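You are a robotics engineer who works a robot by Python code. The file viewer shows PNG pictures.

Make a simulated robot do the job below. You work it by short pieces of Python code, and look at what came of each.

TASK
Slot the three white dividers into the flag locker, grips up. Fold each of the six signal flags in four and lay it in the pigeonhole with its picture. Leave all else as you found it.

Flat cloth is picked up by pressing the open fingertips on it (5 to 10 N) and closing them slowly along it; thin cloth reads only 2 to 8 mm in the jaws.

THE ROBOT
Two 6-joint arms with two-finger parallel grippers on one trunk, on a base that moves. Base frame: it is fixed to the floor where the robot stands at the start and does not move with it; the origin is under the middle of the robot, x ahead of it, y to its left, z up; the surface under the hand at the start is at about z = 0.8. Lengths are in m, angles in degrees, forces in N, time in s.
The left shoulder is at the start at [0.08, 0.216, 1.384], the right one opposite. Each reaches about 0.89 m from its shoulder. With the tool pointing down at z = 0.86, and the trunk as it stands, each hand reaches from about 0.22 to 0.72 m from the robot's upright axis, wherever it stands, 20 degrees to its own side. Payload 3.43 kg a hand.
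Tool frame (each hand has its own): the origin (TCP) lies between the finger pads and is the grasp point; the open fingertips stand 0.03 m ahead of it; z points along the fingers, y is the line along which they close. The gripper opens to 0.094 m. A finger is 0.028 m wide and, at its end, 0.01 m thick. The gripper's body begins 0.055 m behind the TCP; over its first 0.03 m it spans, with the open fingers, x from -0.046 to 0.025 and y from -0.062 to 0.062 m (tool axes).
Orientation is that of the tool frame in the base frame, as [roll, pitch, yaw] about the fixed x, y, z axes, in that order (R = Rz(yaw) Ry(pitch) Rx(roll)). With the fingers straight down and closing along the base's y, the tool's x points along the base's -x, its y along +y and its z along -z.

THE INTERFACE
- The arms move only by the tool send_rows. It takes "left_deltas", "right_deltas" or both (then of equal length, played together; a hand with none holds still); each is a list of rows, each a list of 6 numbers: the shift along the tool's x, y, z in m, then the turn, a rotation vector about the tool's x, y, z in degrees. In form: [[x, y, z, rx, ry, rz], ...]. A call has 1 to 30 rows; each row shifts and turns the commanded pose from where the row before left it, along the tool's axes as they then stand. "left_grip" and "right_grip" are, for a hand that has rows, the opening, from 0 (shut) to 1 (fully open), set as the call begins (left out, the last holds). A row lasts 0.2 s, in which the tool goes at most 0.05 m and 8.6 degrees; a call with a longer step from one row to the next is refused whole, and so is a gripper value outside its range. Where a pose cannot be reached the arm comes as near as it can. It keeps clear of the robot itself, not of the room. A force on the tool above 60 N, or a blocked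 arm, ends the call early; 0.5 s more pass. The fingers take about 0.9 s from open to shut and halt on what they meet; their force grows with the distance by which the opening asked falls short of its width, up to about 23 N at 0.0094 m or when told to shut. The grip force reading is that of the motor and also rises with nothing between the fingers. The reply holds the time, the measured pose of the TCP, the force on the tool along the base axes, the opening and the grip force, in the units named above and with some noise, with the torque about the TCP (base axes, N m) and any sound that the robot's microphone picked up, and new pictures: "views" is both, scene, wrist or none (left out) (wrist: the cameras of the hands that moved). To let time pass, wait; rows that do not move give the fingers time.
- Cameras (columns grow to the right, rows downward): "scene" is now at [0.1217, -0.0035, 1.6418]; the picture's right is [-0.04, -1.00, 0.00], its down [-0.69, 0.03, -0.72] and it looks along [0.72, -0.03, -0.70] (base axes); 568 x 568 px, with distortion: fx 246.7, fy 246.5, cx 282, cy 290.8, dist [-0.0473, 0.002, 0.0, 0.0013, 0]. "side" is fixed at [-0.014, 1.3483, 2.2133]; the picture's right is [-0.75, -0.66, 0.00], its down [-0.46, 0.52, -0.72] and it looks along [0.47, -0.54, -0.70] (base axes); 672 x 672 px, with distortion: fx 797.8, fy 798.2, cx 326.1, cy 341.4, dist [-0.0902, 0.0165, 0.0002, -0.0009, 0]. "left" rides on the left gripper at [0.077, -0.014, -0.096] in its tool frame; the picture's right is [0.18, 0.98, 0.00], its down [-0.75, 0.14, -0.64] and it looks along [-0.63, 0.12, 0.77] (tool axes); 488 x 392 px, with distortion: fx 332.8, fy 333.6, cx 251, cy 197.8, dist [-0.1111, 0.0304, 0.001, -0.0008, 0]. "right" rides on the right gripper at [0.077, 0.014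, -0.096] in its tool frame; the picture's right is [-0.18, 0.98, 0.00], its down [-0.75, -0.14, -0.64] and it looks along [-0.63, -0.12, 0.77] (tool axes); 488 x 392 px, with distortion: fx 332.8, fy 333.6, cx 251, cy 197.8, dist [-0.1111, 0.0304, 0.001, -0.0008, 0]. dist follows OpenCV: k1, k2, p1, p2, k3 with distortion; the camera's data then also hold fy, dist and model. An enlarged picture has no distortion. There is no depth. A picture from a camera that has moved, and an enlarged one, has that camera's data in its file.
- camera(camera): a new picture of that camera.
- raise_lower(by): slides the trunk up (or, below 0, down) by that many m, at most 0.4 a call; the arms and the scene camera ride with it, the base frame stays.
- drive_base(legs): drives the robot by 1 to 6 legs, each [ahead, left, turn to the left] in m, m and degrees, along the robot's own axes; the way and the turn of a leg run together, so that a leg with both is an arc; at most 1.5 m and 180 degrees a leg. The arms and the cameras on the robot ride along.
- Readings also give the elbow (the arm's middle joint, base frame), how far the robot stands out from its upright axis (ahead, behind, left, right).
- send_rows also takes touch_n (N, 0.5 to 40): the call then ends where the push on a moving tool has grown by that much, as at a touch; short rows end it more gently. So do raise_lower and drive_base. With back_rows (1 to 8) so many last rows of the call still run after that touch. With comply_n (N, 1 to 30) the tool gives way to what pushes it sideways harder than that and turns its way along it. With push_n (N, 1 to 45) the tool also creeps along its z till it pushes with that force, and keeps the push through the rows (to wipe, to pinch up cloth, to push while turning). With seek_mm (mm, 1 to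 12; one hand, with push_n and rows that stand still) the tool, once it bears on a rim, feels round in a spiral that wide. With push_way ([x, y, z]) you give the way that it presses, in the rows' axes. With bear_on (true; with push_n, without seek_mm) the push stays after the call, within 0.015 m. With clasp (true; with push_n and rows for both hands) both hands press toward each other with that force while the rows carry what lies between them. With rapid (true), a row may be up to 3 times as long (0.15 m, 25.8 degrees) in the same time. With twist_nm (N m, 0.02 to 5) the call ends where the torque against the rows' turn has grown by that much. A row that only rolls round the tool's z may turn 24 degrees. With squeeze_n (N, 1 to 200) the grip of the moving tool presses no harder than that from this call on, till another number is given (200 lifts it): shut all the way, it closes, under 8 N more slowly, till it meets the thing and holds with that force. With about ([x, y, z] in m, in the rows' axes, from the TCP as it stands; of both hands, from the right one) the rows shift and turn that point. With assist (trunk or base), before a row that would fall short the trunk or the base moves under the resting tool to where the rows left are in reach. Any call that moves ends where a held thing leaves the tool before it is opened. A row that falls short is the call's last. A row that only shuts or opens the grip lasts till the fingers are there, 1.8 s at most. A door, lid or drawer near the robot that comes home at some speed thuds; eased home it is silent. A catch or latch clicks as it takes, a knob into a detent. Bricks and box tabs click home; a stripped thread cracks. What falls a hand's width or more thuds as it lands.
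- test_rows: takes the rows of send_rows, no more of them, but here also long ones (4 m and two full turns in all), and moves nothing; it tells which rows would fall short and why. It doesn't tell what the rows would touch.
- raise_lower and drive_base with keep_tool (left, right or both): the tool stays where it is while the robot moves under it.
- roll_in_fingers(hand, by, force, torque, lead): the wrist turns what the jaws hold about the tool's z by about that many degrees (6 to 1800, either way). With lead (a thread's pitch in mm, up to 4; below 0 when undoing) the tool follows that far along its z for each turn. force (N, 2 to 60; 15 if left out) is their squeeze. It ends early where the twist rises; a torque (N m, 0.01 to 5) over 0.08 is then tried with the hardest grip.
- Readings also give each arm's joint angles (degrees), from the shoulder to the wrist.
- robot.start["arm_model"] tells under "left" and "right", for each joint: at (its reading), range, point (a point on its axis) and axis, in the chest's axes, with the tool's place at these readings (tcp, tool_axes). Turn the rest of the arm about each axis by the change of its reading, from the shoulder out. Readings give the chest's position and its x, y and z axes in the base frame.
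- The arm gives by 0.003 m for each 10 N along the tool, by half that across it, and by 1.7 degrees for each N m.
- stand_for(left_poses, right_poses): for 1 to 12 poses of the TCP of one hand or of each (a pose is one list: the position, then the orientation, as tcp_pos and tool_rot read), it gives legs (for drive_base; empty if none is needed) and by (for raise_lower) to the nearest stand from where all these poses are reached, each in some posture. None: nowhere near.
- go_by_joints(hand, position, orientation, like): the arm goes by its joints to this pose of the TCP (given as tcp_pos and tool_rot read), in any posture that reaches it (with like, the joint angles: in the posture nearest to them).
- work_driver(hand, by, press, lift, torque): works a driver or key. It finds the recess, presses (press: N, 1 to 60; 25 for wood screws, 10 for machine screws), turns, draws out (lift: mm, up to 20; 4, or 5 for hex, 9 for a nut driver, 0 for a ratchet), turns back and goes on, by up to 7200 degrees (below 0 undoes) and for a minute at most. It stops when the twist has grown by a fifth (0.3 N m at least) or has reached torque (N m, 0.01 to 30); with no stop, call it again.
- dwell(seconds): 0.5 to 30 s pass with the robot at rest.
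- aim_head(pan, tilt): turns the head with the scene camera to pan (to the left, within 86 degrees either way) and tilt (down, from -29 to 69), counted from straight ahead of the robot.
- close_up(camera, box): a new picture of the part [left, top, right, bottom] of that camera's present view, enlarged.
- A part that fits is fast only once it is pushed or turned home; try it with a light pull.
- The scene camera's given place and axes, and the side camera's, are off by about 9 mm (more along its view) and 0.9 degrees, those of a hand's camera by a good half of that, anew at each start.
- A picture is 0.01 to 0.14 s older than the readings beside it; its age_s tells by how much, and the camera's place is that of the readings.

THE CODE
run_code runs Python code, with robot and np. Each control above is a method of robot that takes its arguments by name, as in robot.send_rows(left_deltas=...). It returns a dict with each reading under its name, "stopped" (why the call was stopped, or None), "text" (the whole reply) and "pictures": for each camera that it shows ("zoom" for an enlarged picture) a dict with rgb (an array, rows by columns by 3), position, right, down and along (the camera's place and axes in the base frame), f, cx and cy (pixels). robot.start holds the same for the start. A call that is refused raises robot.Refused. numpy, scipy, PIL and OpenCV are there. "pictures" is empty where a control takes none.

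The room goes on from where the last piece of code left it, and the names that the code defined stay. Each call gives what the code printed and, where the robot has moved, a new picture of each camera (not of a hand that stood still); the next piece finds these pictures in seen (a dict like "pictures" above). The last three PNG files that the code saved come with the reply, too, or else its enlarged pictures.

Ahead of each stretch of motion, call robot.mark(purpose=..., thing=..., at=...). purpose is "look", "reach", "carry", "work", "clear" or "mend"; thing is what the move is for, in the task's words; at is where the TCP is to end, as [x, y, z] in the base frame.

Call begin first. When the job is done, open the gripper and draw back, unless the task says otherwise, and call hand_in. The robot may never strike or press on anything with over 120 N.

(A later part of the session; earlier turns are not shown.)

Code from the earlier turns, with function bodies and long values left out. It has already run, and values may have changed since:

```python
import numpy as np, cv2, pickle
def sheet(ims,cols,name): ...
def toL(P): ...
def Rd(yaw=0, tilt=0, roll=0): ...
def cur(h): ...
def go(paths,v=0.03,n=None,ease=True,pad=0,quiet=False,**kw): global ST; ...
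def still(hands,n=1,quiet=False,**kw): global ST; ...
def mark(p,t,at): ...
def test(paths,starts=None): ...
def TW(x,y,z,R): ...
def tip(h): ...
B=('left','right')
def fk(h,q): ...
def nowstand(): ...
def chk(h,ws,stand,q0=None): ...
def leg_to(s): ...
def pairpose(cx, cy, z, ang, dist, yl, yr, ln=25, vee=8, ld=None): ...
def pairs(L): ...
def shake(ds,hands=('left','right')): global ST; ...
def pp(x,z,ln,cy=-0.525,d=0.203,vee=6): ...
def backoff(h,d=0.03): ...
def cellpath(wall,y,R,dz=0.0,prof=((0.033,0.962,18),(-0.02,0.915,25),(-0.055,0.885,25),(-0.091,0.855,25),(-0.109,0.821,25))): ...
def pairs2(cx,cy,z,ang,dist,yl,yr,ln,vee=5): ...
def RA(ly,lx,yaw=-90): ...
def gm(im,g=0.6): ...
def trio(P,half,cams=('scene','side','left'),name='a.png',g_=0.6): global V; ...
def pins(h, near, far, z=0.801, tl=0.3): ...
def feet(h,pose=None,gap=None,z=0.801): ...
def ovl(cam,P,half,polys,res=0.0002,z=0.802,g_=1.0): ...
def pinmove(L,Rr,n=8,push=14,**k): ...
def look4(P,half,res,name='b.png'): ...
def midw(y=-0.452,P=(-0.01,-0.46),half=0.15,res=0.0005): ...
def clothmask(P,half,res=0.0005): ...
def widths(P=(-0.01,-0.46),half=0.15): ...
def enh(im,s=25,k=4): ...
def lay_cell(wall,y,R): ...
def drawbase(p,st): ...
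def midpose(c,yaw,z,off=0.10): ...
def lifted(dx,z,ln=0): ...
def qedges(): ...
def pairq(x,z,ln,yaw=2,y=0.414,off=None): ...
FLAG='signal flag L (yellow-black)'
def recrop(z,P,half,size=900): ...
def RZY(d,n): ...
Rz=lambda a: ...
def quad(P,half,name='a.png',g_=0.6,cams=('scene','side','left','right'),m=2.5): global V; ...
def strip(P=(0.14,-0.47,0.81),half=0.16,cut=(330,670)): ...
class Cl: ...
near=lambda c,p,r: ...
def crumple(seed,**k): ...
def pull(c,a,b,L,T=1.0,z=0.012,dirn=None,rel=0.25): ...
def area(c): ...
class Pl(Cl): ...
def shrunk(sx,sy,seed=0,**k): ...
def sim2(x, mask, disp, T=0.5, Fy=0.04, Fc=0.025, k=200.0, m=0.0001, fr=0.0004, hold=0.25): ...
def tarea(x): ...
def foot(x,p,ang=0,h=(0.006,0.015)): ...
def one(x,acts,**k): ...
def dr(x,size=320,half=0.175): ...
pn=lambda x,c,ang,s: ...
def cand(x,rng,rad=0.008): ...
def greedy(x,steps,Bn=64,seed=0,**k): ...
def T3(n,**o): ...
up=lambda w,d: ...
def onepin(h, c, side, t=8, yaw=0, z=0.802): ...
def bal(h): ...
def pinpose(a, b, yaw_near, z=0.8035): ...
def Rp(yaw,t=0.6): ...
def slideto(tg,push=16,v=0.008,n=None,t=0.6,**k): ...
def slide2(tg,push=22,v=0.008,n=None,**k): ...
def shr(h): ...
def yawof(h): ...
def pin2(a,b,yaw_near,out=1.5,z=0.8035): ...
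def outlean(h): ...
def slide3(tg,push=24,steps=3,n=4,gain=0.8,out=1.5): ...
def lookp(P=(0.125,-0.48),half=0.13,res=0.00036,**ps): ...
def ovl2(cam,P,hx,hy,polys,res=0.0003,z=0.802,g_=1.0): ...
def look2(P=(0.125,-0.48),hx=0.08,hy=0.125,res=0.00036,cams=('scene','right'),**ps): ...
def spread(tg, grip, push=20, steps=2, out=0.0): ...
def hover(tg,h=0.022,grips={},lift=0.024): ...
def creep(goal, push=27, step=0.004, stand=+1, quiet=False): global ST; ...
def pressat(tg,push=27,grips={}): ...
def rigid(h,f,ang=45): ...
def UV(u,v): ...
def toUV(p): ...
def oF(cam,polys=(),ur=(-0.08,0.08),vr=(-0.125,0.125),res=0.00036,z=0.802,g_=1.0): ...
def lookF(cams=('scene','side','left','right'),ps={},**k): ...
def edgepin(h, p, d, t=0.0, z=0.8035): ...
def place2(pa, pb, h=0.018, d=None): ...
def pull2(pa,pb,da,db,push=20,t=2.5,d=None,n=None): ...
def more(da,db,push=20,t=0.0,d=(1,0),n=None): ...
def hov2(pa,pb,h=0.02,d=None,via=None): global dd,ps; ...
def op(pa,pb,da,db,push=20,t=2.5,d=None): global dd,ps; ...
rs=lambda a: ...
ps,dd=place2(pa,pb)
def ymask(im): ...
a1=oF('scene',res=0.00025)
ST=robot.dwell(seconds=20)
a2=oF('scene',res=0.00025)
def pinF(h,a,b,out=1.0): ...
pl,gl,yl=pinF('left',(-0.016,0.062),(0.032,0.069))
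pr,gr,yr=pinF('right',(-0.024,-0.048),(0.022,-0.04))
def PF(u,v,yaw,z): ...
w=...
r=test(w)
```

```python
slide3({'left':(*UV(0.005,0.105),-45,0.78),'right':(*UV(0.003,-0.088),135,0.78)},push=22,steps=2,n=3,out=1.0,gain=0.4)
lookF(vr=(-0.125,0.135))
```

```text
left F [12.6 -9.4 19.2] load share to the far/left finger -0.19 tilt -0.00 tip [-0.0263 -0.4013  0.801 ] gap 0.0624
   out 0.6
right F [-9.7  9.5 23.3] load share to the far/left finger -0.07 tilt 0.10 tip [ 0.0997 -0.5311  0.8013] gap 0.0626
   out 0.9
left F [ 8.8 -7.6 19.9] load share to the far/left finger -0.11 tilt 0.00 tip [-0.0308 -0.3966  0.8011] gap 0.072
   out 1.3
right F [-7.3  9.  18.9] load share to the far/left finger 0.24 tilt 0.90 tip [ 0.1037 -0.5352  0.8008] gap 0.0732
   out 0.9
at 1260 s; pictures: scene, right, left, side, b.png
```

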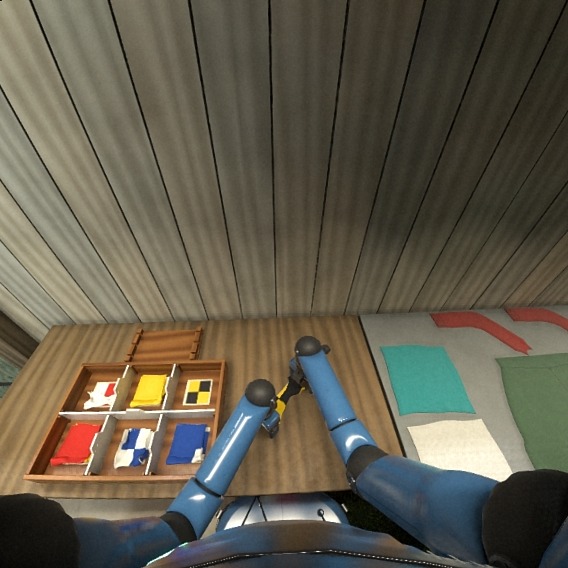

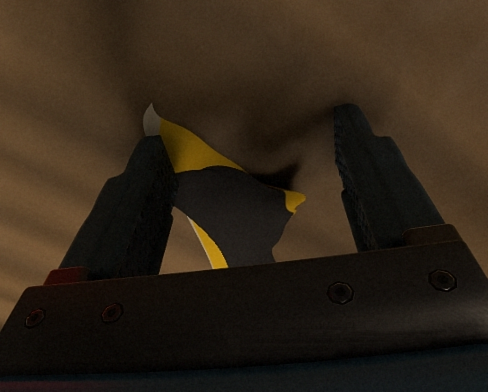

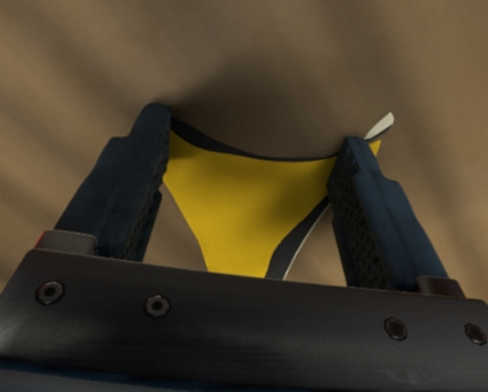

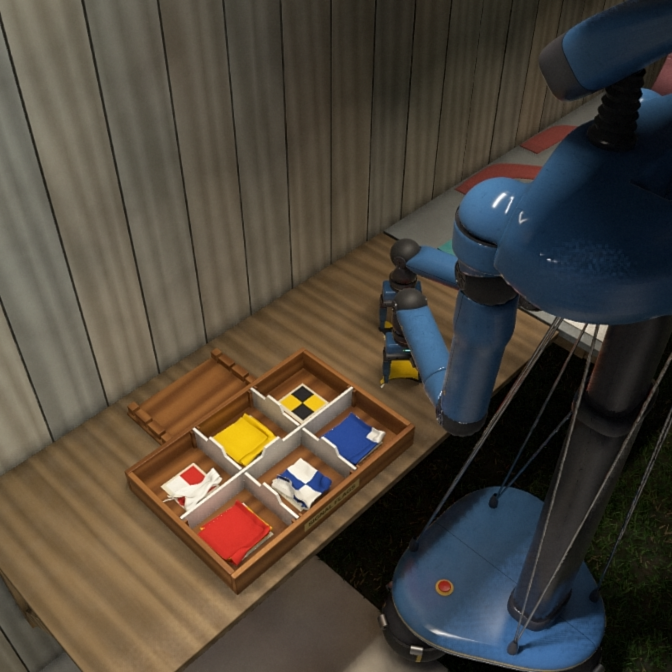

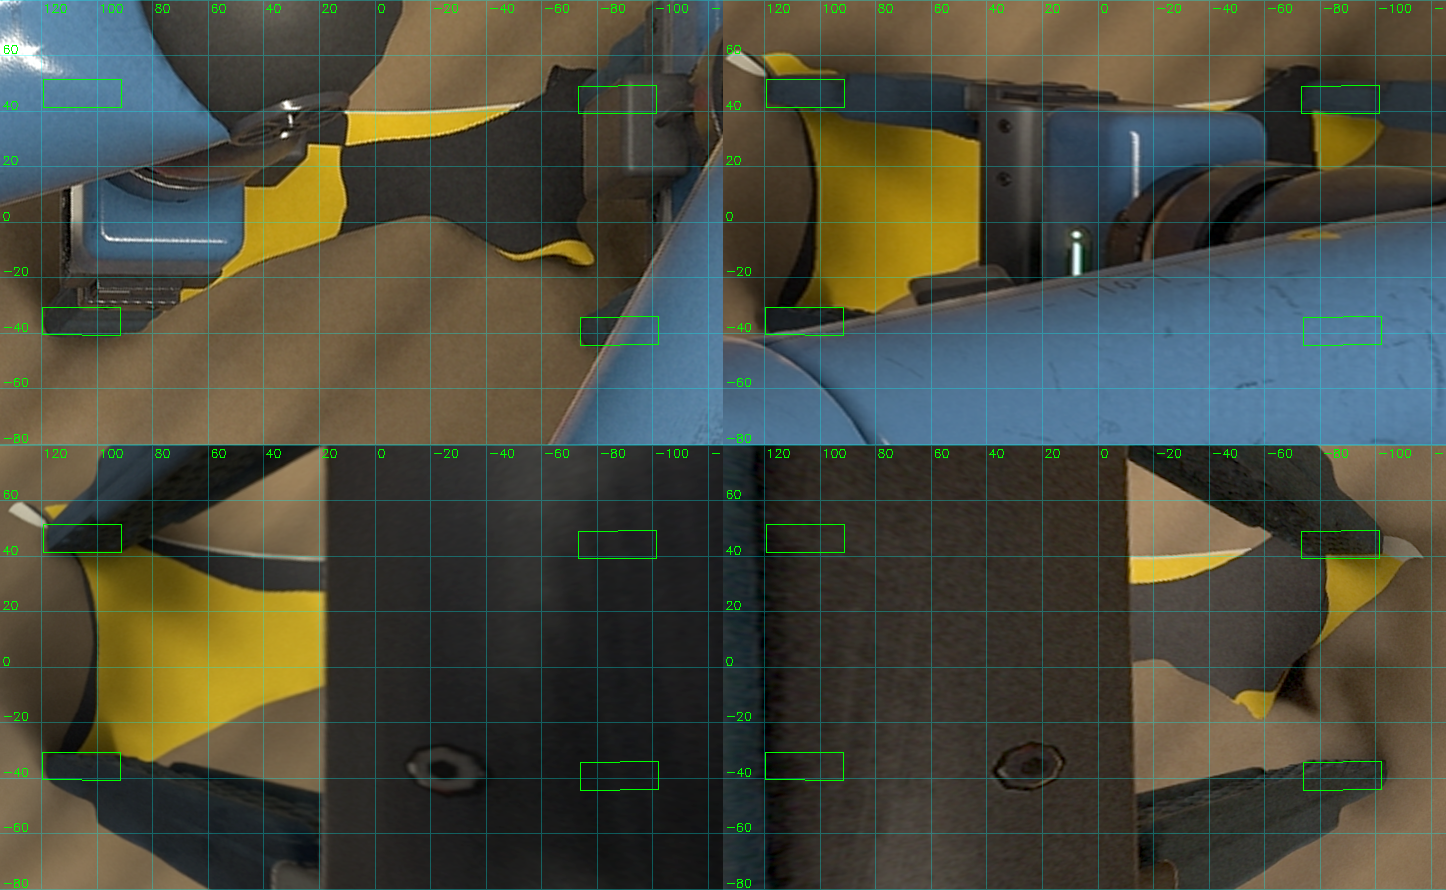

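```python
def toside(pa,pb,h=0.02):
    global ps,dd
    ps,dd=place2(pa,pb); mark('mend',FLAG,toL(up(ps['left'],h)[0]))
    go({k:[(cur(k)[0]+np.array([0,0,0.028]),cur(k)[1])] for k in B},v=0.016,quiet=True)
    vl=toUV(tip('left'))[1]; vr_=toUV(tip('right'))[1]
    mid={'left':up(edgepin('left',(pa[0]+0.012,max(vl-0.02,vr_+0.125)),(1,0)),0.028),'right':up(edgepin('right',(pb[0]-0.012,min(vr_+0.02,vl-0.125)),(-1,0)),0.028)}
    go({k:[mid[k]] for k in B},v=0.028,left_grip=1,right_grip=1,quiet=True)
    go({k:[up(ps[k],h)] for k in B},v=0.028,quiet=True)
    if ST['stopped']: print('STOP',ST['stopped'])
toside((0.03,-0.01),(-0.008,-0.01))
lookF(ps=ps,vr=(-0.125,0.135))
```

```text
at 1264 s; pictures: scene, right, left, side, b.png
```

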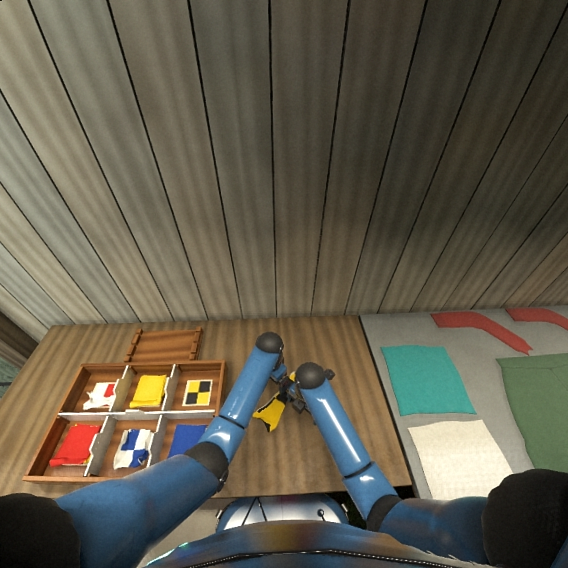

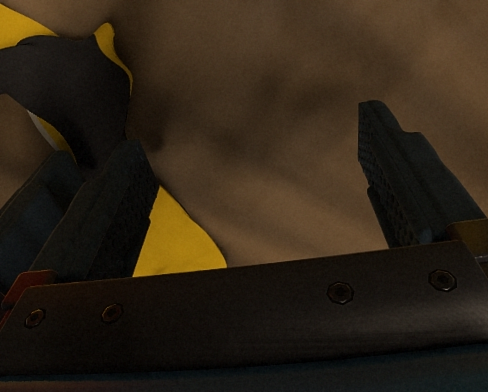

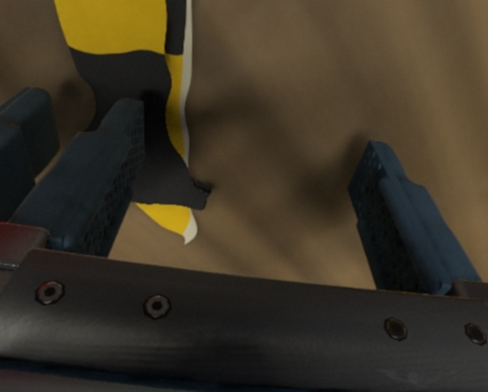

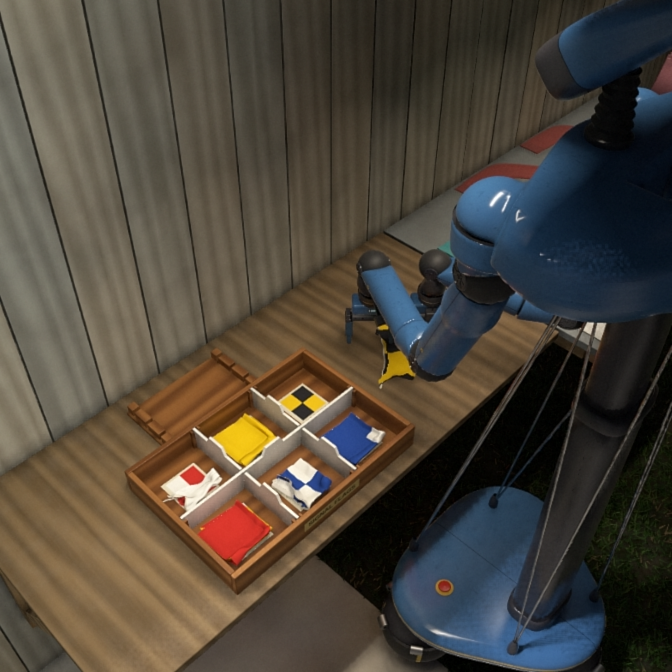

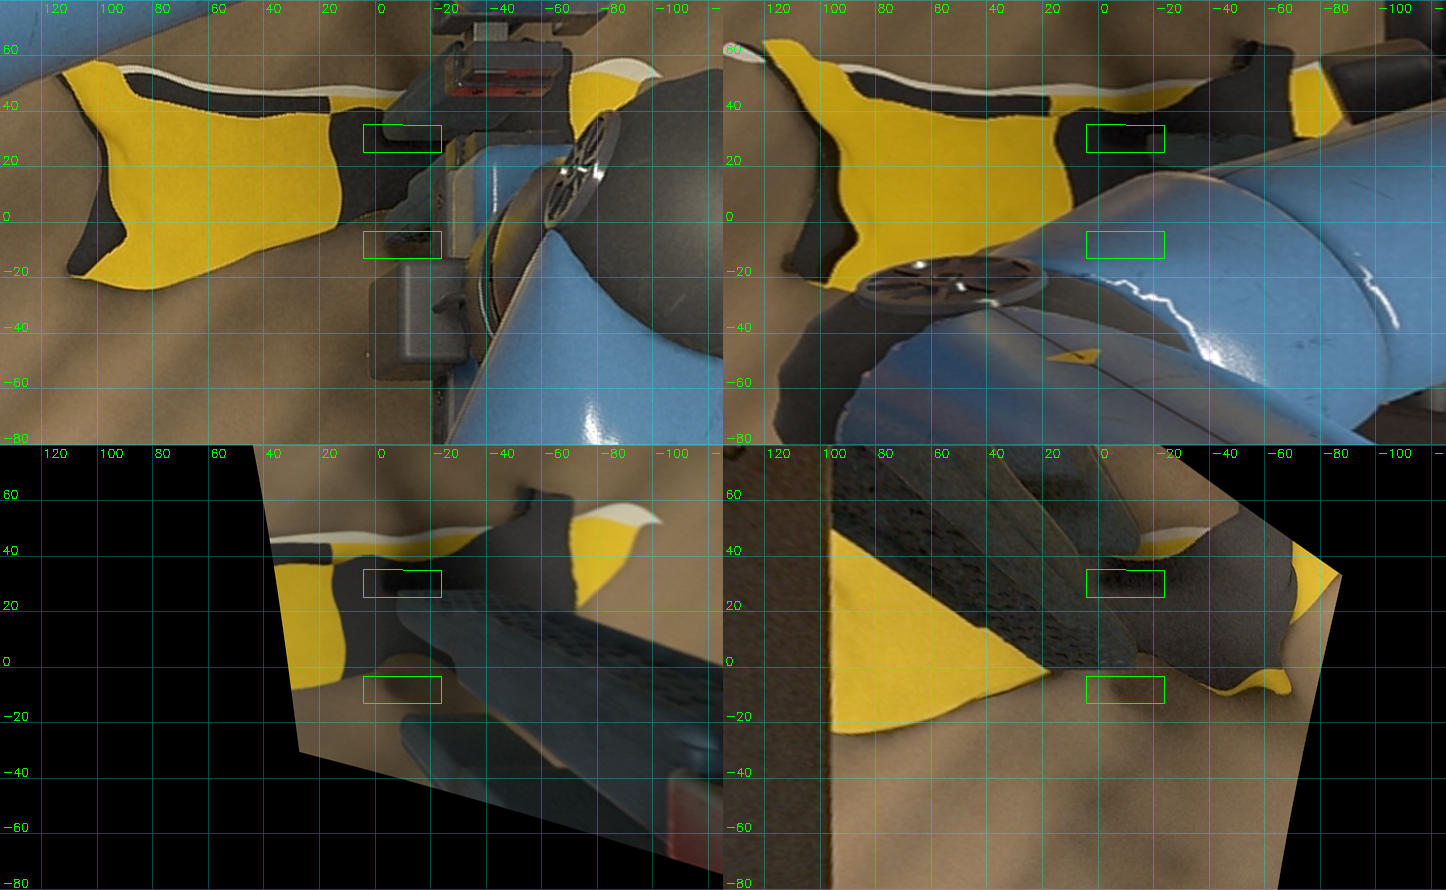

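```python
op((0.0365,-0.009),(0.0085,-0.009),0.01,0.035)
hov2((0.034,0.036),(-0.004,0.036))
lookF(ps=ps,vr=(-0.125,0.135))
```

```text
left F [-6.3 -4.3 20.2] load share to the far/left finger -1.21 tilt -0.20 tip [ 0.1129 -0.4155  0.8009] gap 0.094
right F [ 6.5  7.3 20.6] load share to the far/left finger 0.53 tilt 0.60 tip [-0.0038 -0.5316  0.8006] gap 0.094
pins [array([ 0.0416, -0.0094]), array([-0.019, -0.009])] None
at 1271 s; pictures: scene, right, left, side, b.png
```

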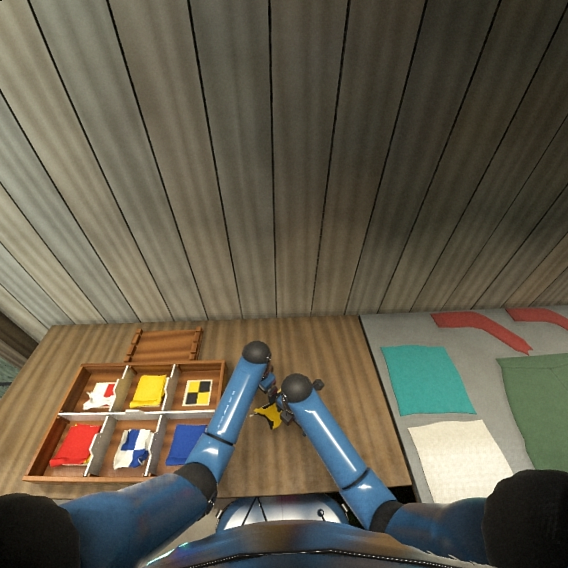

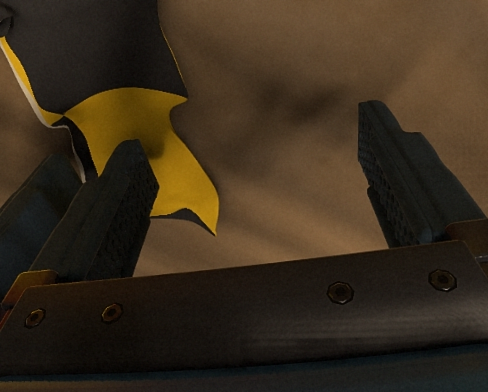

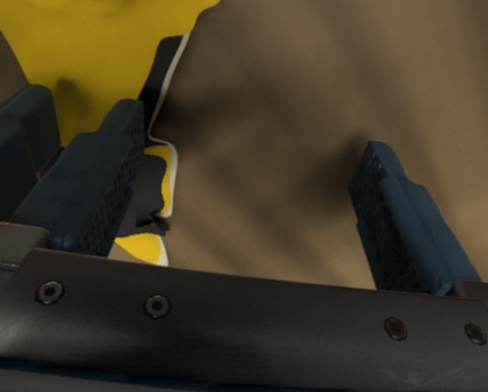

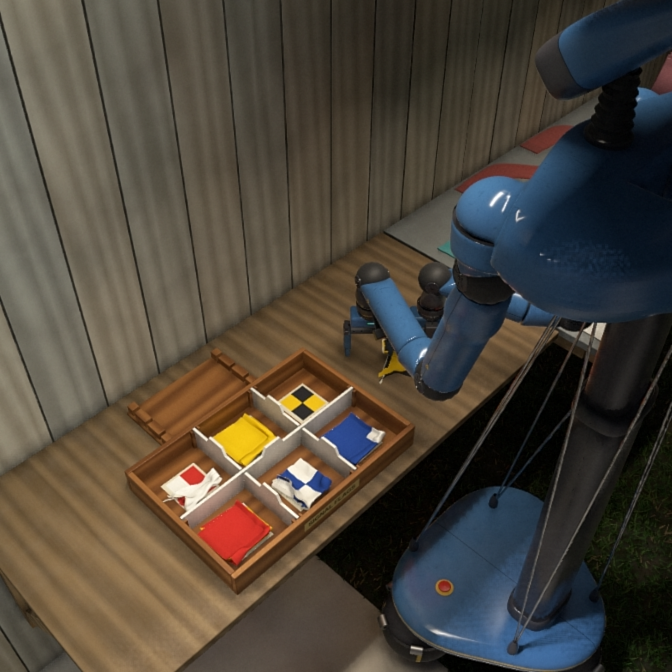

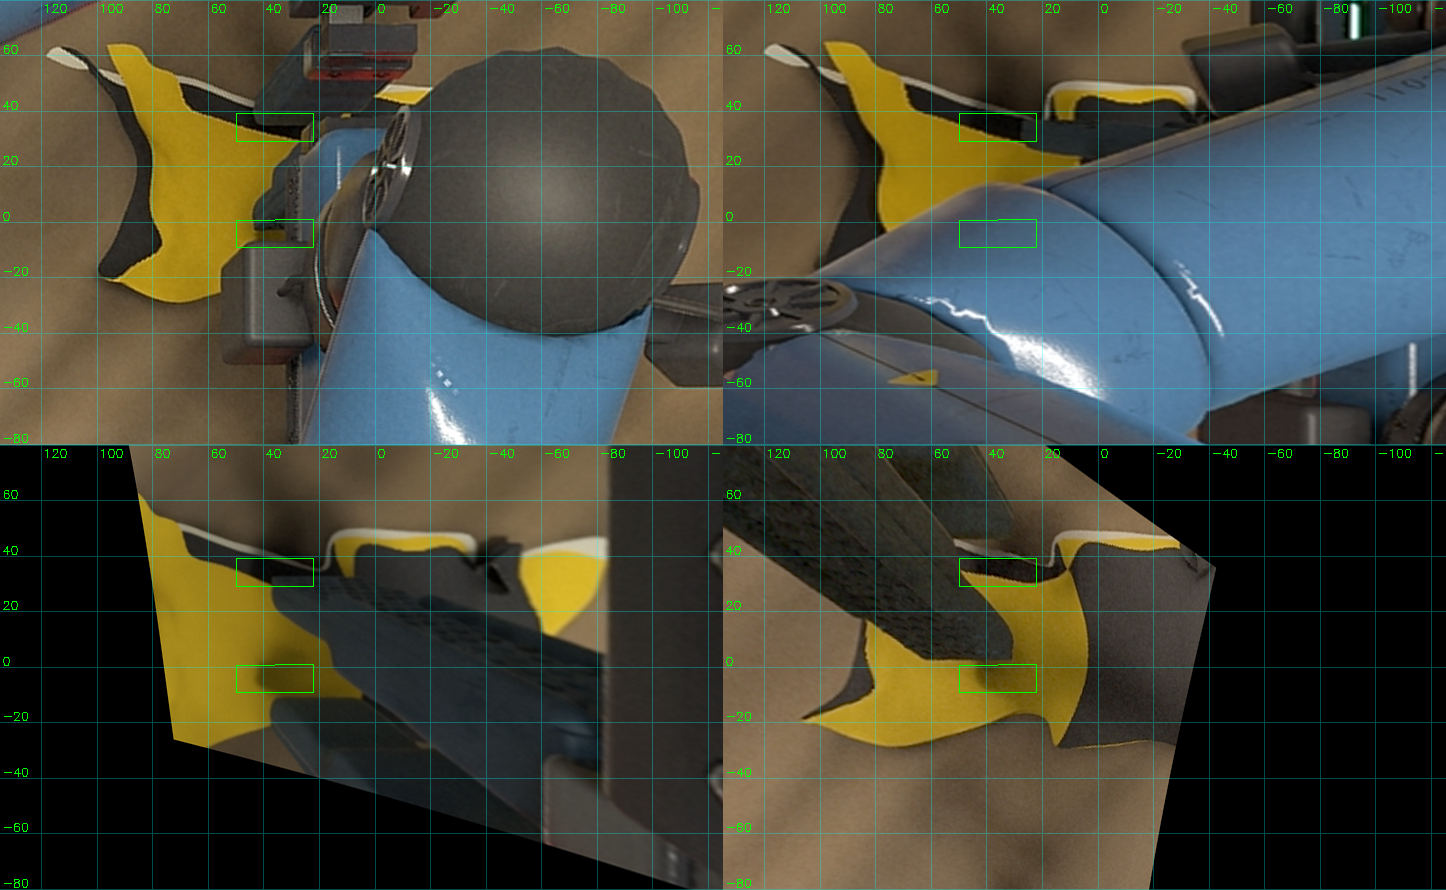

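```python
op((0.028,0.038),(-0.013,0.038),0.017,0.022)
def toends(a,b,c,d_,out=1.0,h=0.02):
    global pl,pr,gl,gr
    pl,gl,yl=pinF('left',a,b,out); pr,gr,yr=pinF('right',c,d_,out)
    cl=toUV(toL(pl[0])); cr=toUV(toL(pr[0])); print('spacing',cl-cr,yl,yr); assert cl[1]-cr[1]>0.1045
    mark('mend',FLAG,toL(pl[0]))
    if tip('left')[2]<0.81: go({k:[(cur(k)[0]+np.array([0,0,0.028]),cur(k)[1])] for k in B},v=0.016,quiet=True)
    ul=toUV(tip('left'))[0]; ur=toUV(tip('right'))[0]
    go({'left':[PF(ul-0.005,cl[1]+0.008,-45,0.83)],'right':[PF(ur+0.005,cr[1]-0.008,135,0.83)]},v=0.028,quiet=True,left_grip=gl,right_grip=gr)
    go({'left':[PF(cl[0]+0.015,cl[1]+0.006,-45,0.828),up(pl,h)],'right':[PF(cr[0]-0.015,cr[1]-0.006,135,0.828),up(pr,h)]},v=0.025,quiet=True)
    if ST['stopped']: print('STOP',ST['stopped'])
lookF(vr=(-0.125,0.135))
```

```text
left F [-8.8 -7.8 17.6] load share to the far/left finger -1.16 tilt -0.20 tip [ 0.0776 -0.3846  0.8008] gap 0.094
right F [ 9.2  5.8 16.4] load share to the far/left finger 0.52 tilt 0.50 tip [-0.044  -0.5045  0.8006] gap 0.094
pins [array([0.0385, 0.0374]), array([-0.0283,  0.0385])] None
at 1275 s; pictures: scene, right, left, side, b.png
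```

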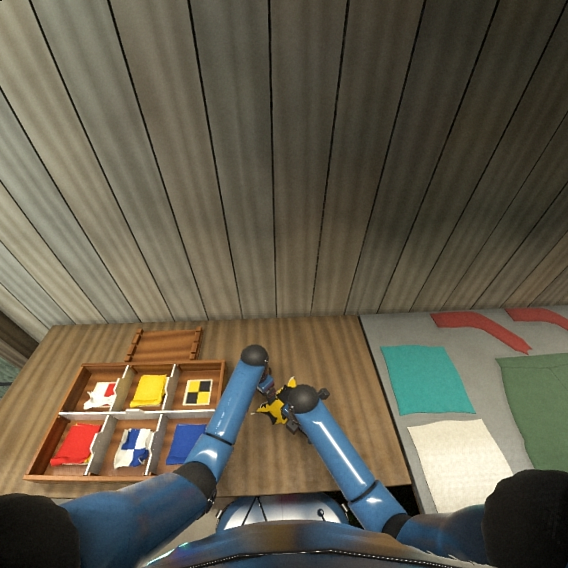

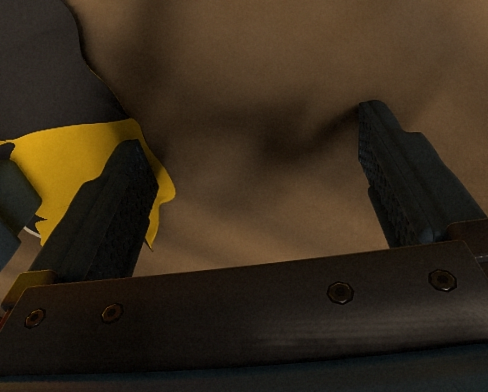

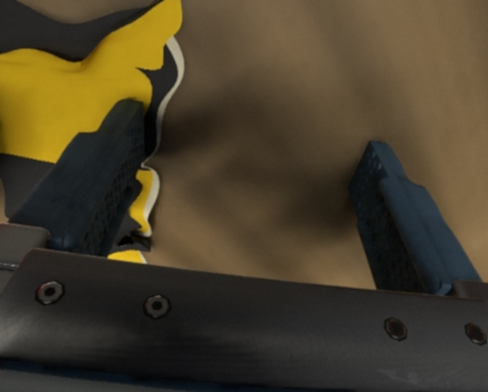

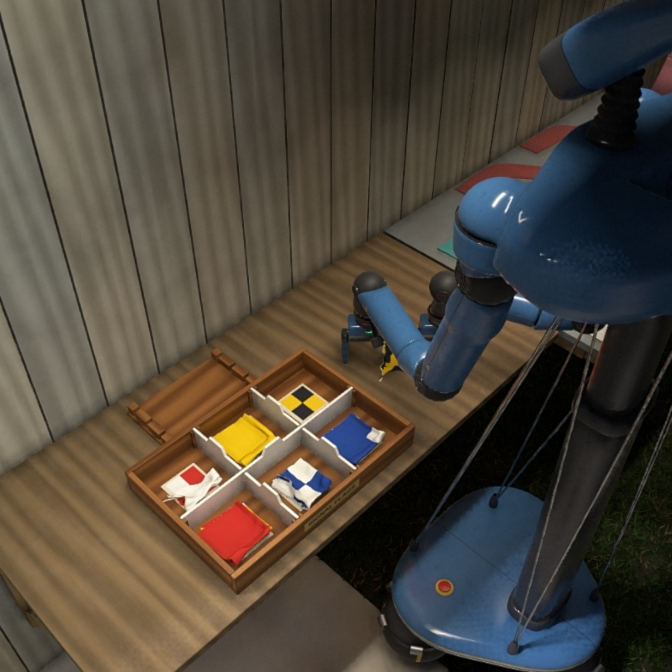

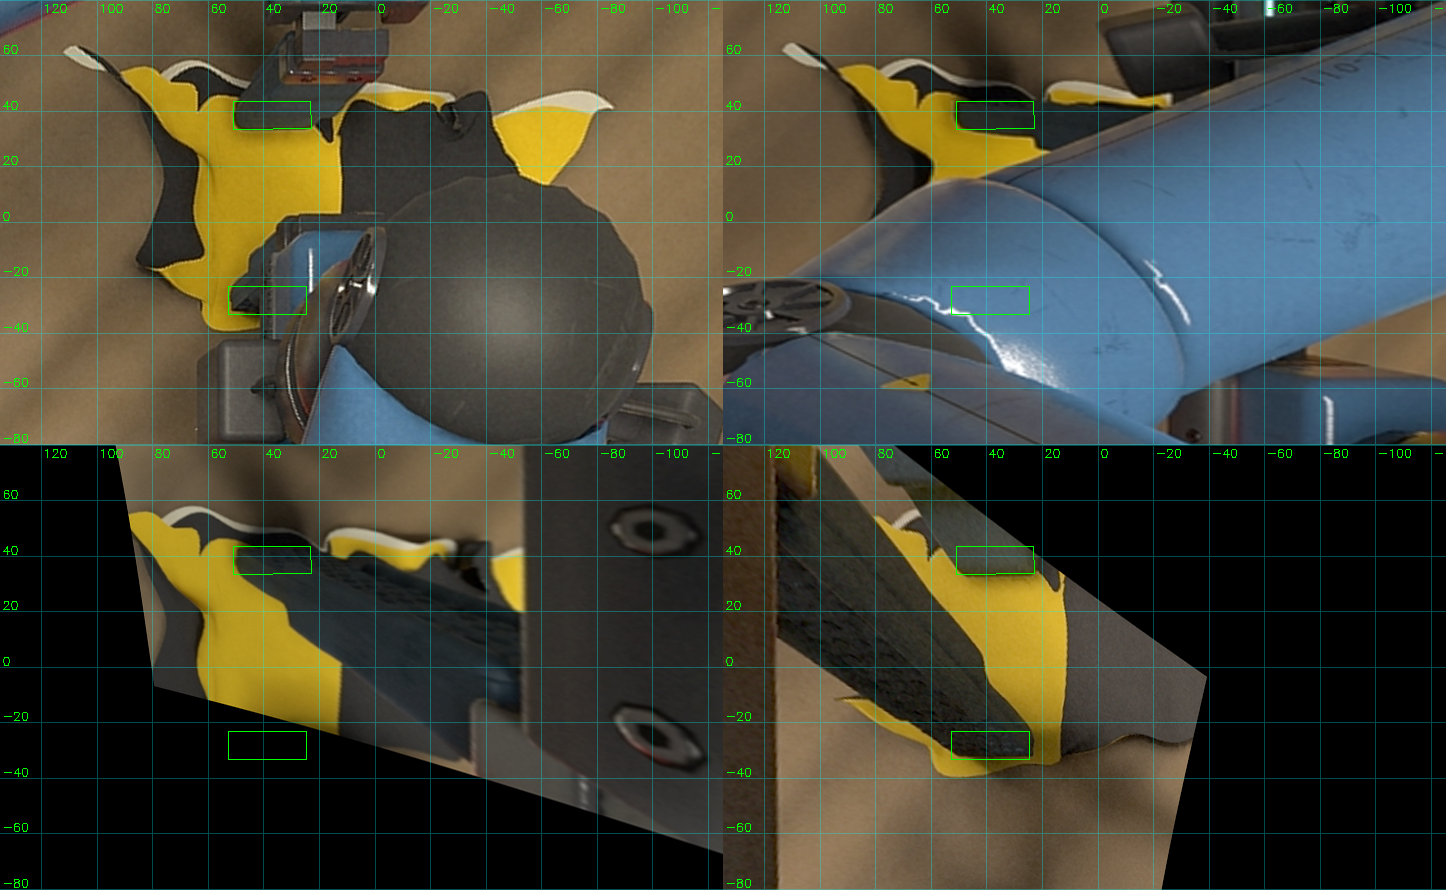

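```python
toends((-0.02,0.062),(0.036,0.066),(-0.014,-0.044),(0.028,-0.04))
lookF(ps={'left':pl,'right':pr})
```

```text
spacing [0.0011 0.105 ] -40.91438322002511 140.44033203100548
at 1279 s; pictures: scene, right, left, side, b.png
```

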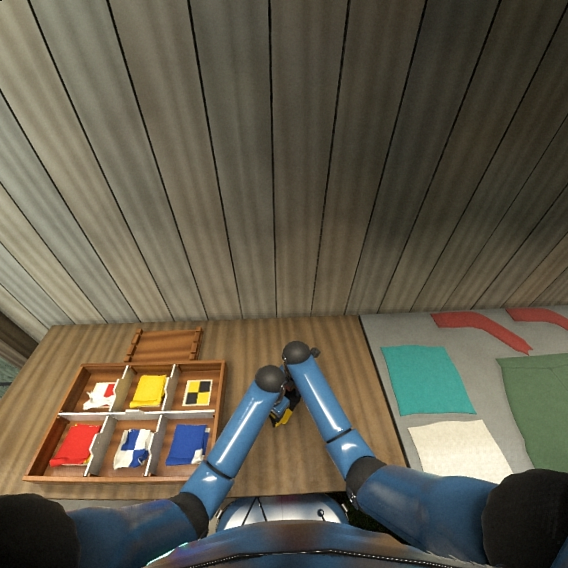

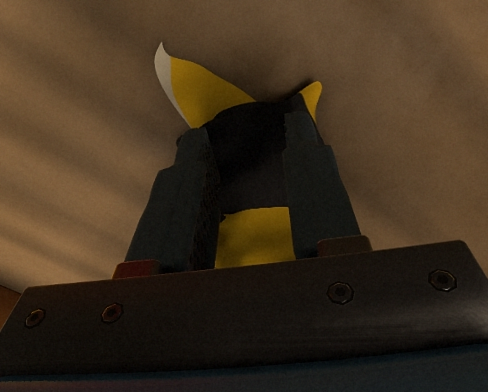

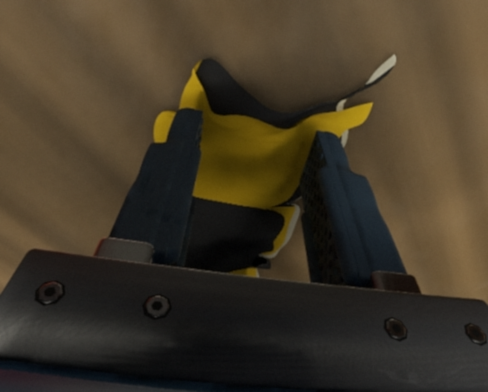

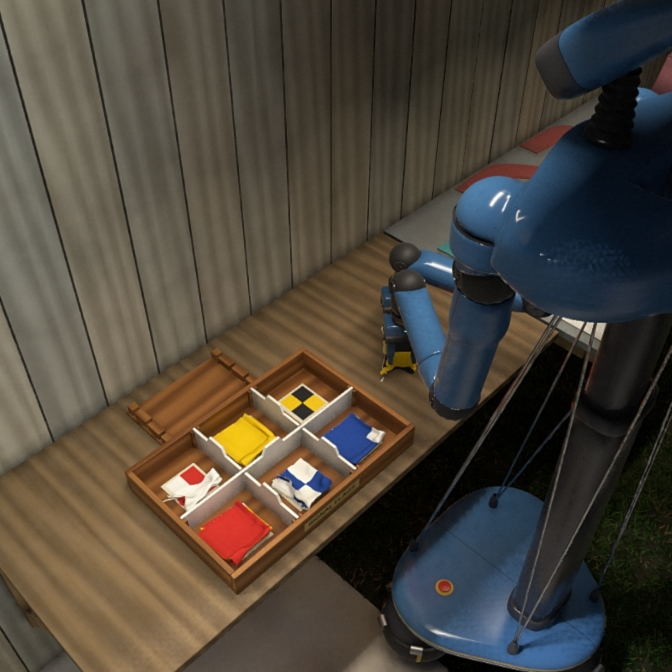

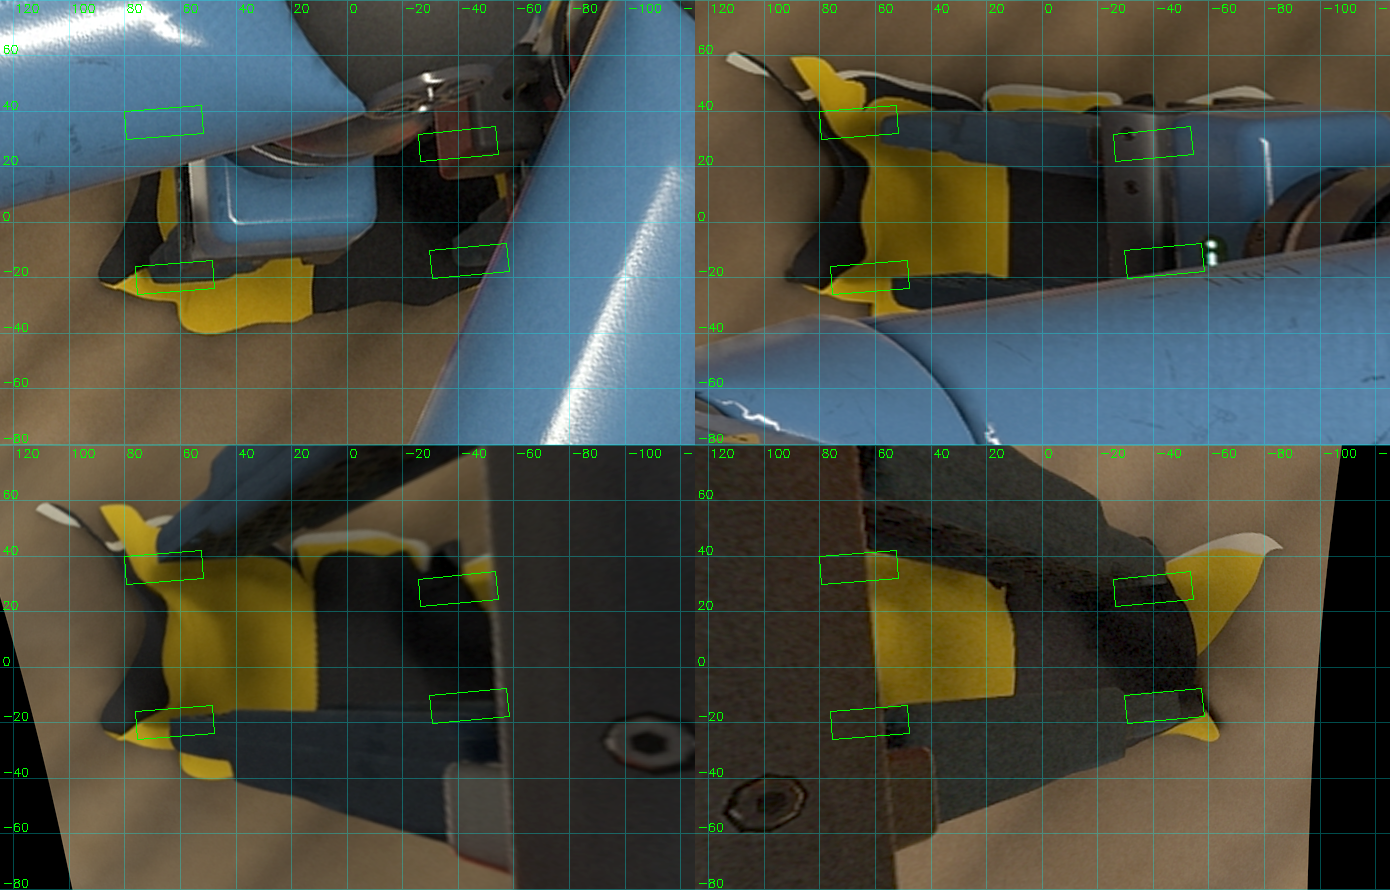

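```python
mark('mend',FLAG,toL(pl[0]))
go({'left':[pl],'right':[pr]},v=0.012,quiet=True)
still(B,4,push_n=22,quiet=True); bal('left'); bal('right')
slide3({'left':(*UV(0.008,0.093),-44,0.72),'right':(*UV(0.005,-0.07),136,0.58)},push=22,steps=3,n=4,out=1.0,gain=0.4)
lookF()
```

```text
left F [ 3.4  3.9 21.1] load share to the far/left finger -0.62 tilt 0.00 tip [ 0.0004 -0.4239  0.801 ] gap 0.0458
right F [ 0.8 -3.8 24.2] load share to the far/left finger -0.62 tilt 0.40 tip [ 0.0748 -0.4992  0.8015] gap 0.0322
left F [ 5.8 -5.7 21.8] load share to the far/left finger 0.37 tilt -0.00 tip [-0.0035 -0.4203  0.801 ] gap 0.0516
   out 0.5
right F [-2.4  5.7 19.3] load share to the far/left finger -0.83 tilt 0.20 tip [ 0.08   -0.5044  0.8014] gap 0.0394
   out 0.6
left F [ 7.9 -6.4 18.3] load share to the far/left finger -0.08 tilt -0.00 tip [-0.0133 -0.4111  0.801 ] gap 0.0586
   out 0.7
right F [-4.5  8.8 22.8] load share to the far/left finger -0.76 tilt 0.10 tip [ 0.0859 -0.5122  0.8013] gap 0.0462
   out 0.5
left F [ 9.1 -8.9 19.2] load share to the far/left finger 0.05 tilt -0.00 tip [-0.0181 -0.4051  0.801 ] gap 0.066
   out 0.5
right F [-6.6 11.2 19.9] load share to the far/left finger -0.35 tilt -0.10 tip [ 0.0919 -0.5208  0.8013] gap 0.0536
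   out 0.7
at 1285 s; pictures: scene, right, left, side, b.png
```

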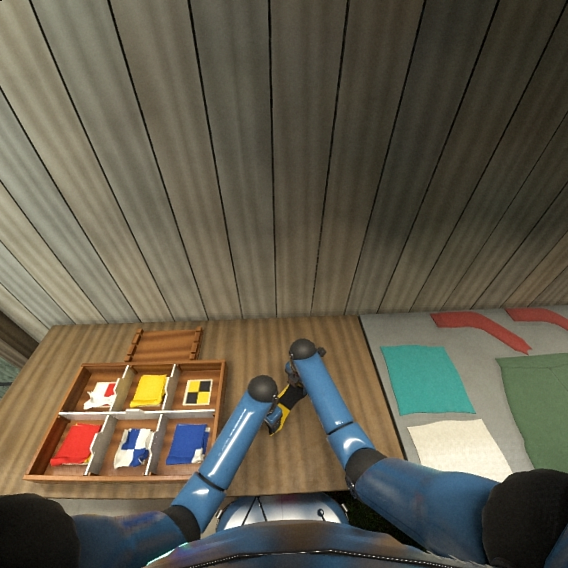

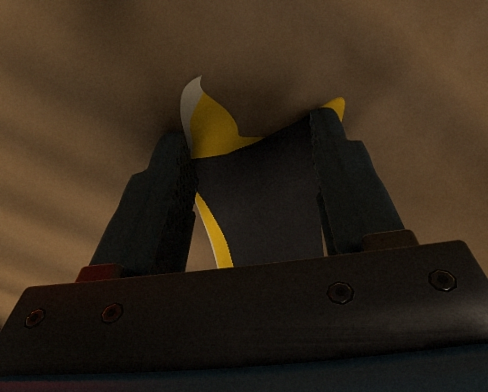

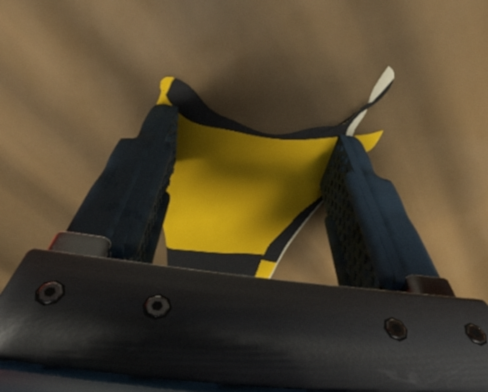

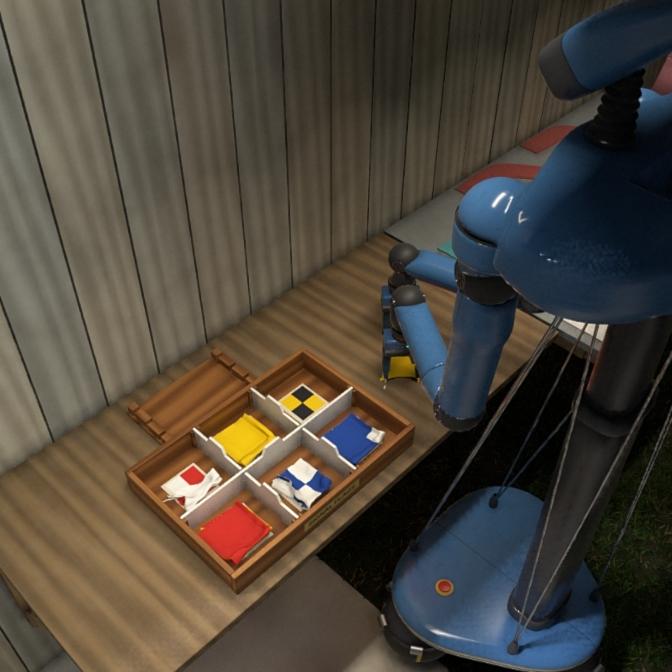

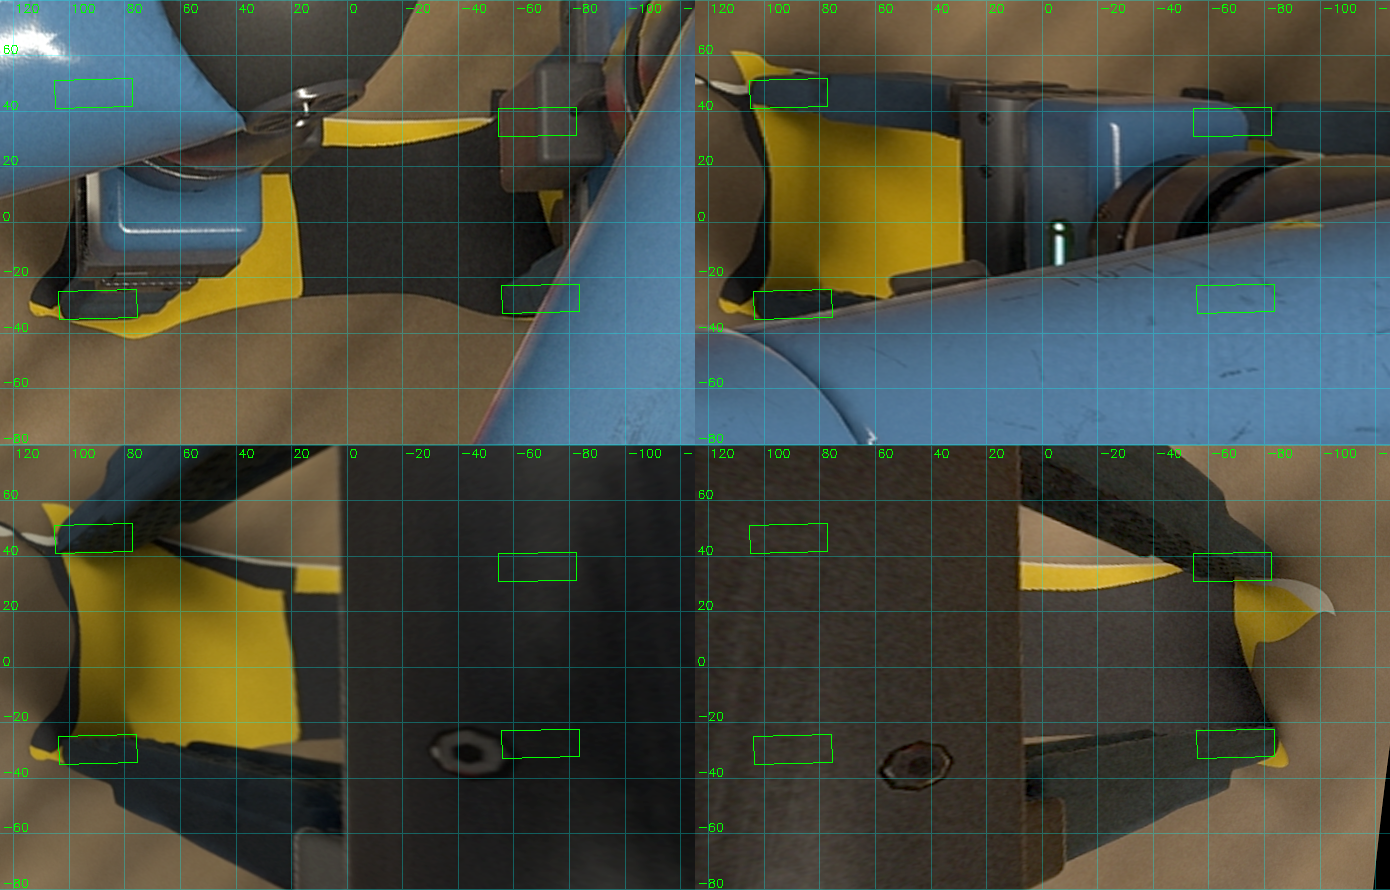

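```python
def repin(a,b,c,d_,out=0.0,h=0.02):
    global pl,pr,gl,gr
    pl,gl,yl=pinF('left',a,b,out); pr,gr,yr=pinF('right',c,d_,out)
    cl=toUV(toL(pl[0])); cr=toUV(toL(pr[0])); print('spacing',cl-cr,yl,yr); assert cl[1]-cr[1]>0.1045
    mark('mend',FLAG,toL(pl[0]))
    if tip('left')[2]<0.81: go({k:[(cur(k)[0]+np.array([0,0,0.026]),cur(k)[1])] for k in B},v=0.012,quiet=True)
    go({'left':[up(pl,h)],'right':[up(pr,h)]},v=0.016,quiet=True,left_grip=gl,right_grip=gr)
    if ST['stopped']: print('STOP',ST['stopped'])
repin((-0.022,0.066),(0.028,0.066),(-0.018,-0.04),(0.024,-0.04))
lookF(ps={'left':pl,'right':pr})
```

```text
spacing [0.    0.106] -45.00000000000001 135.0
at 1288 s; pictures: scene, right, left, side, b.png
```

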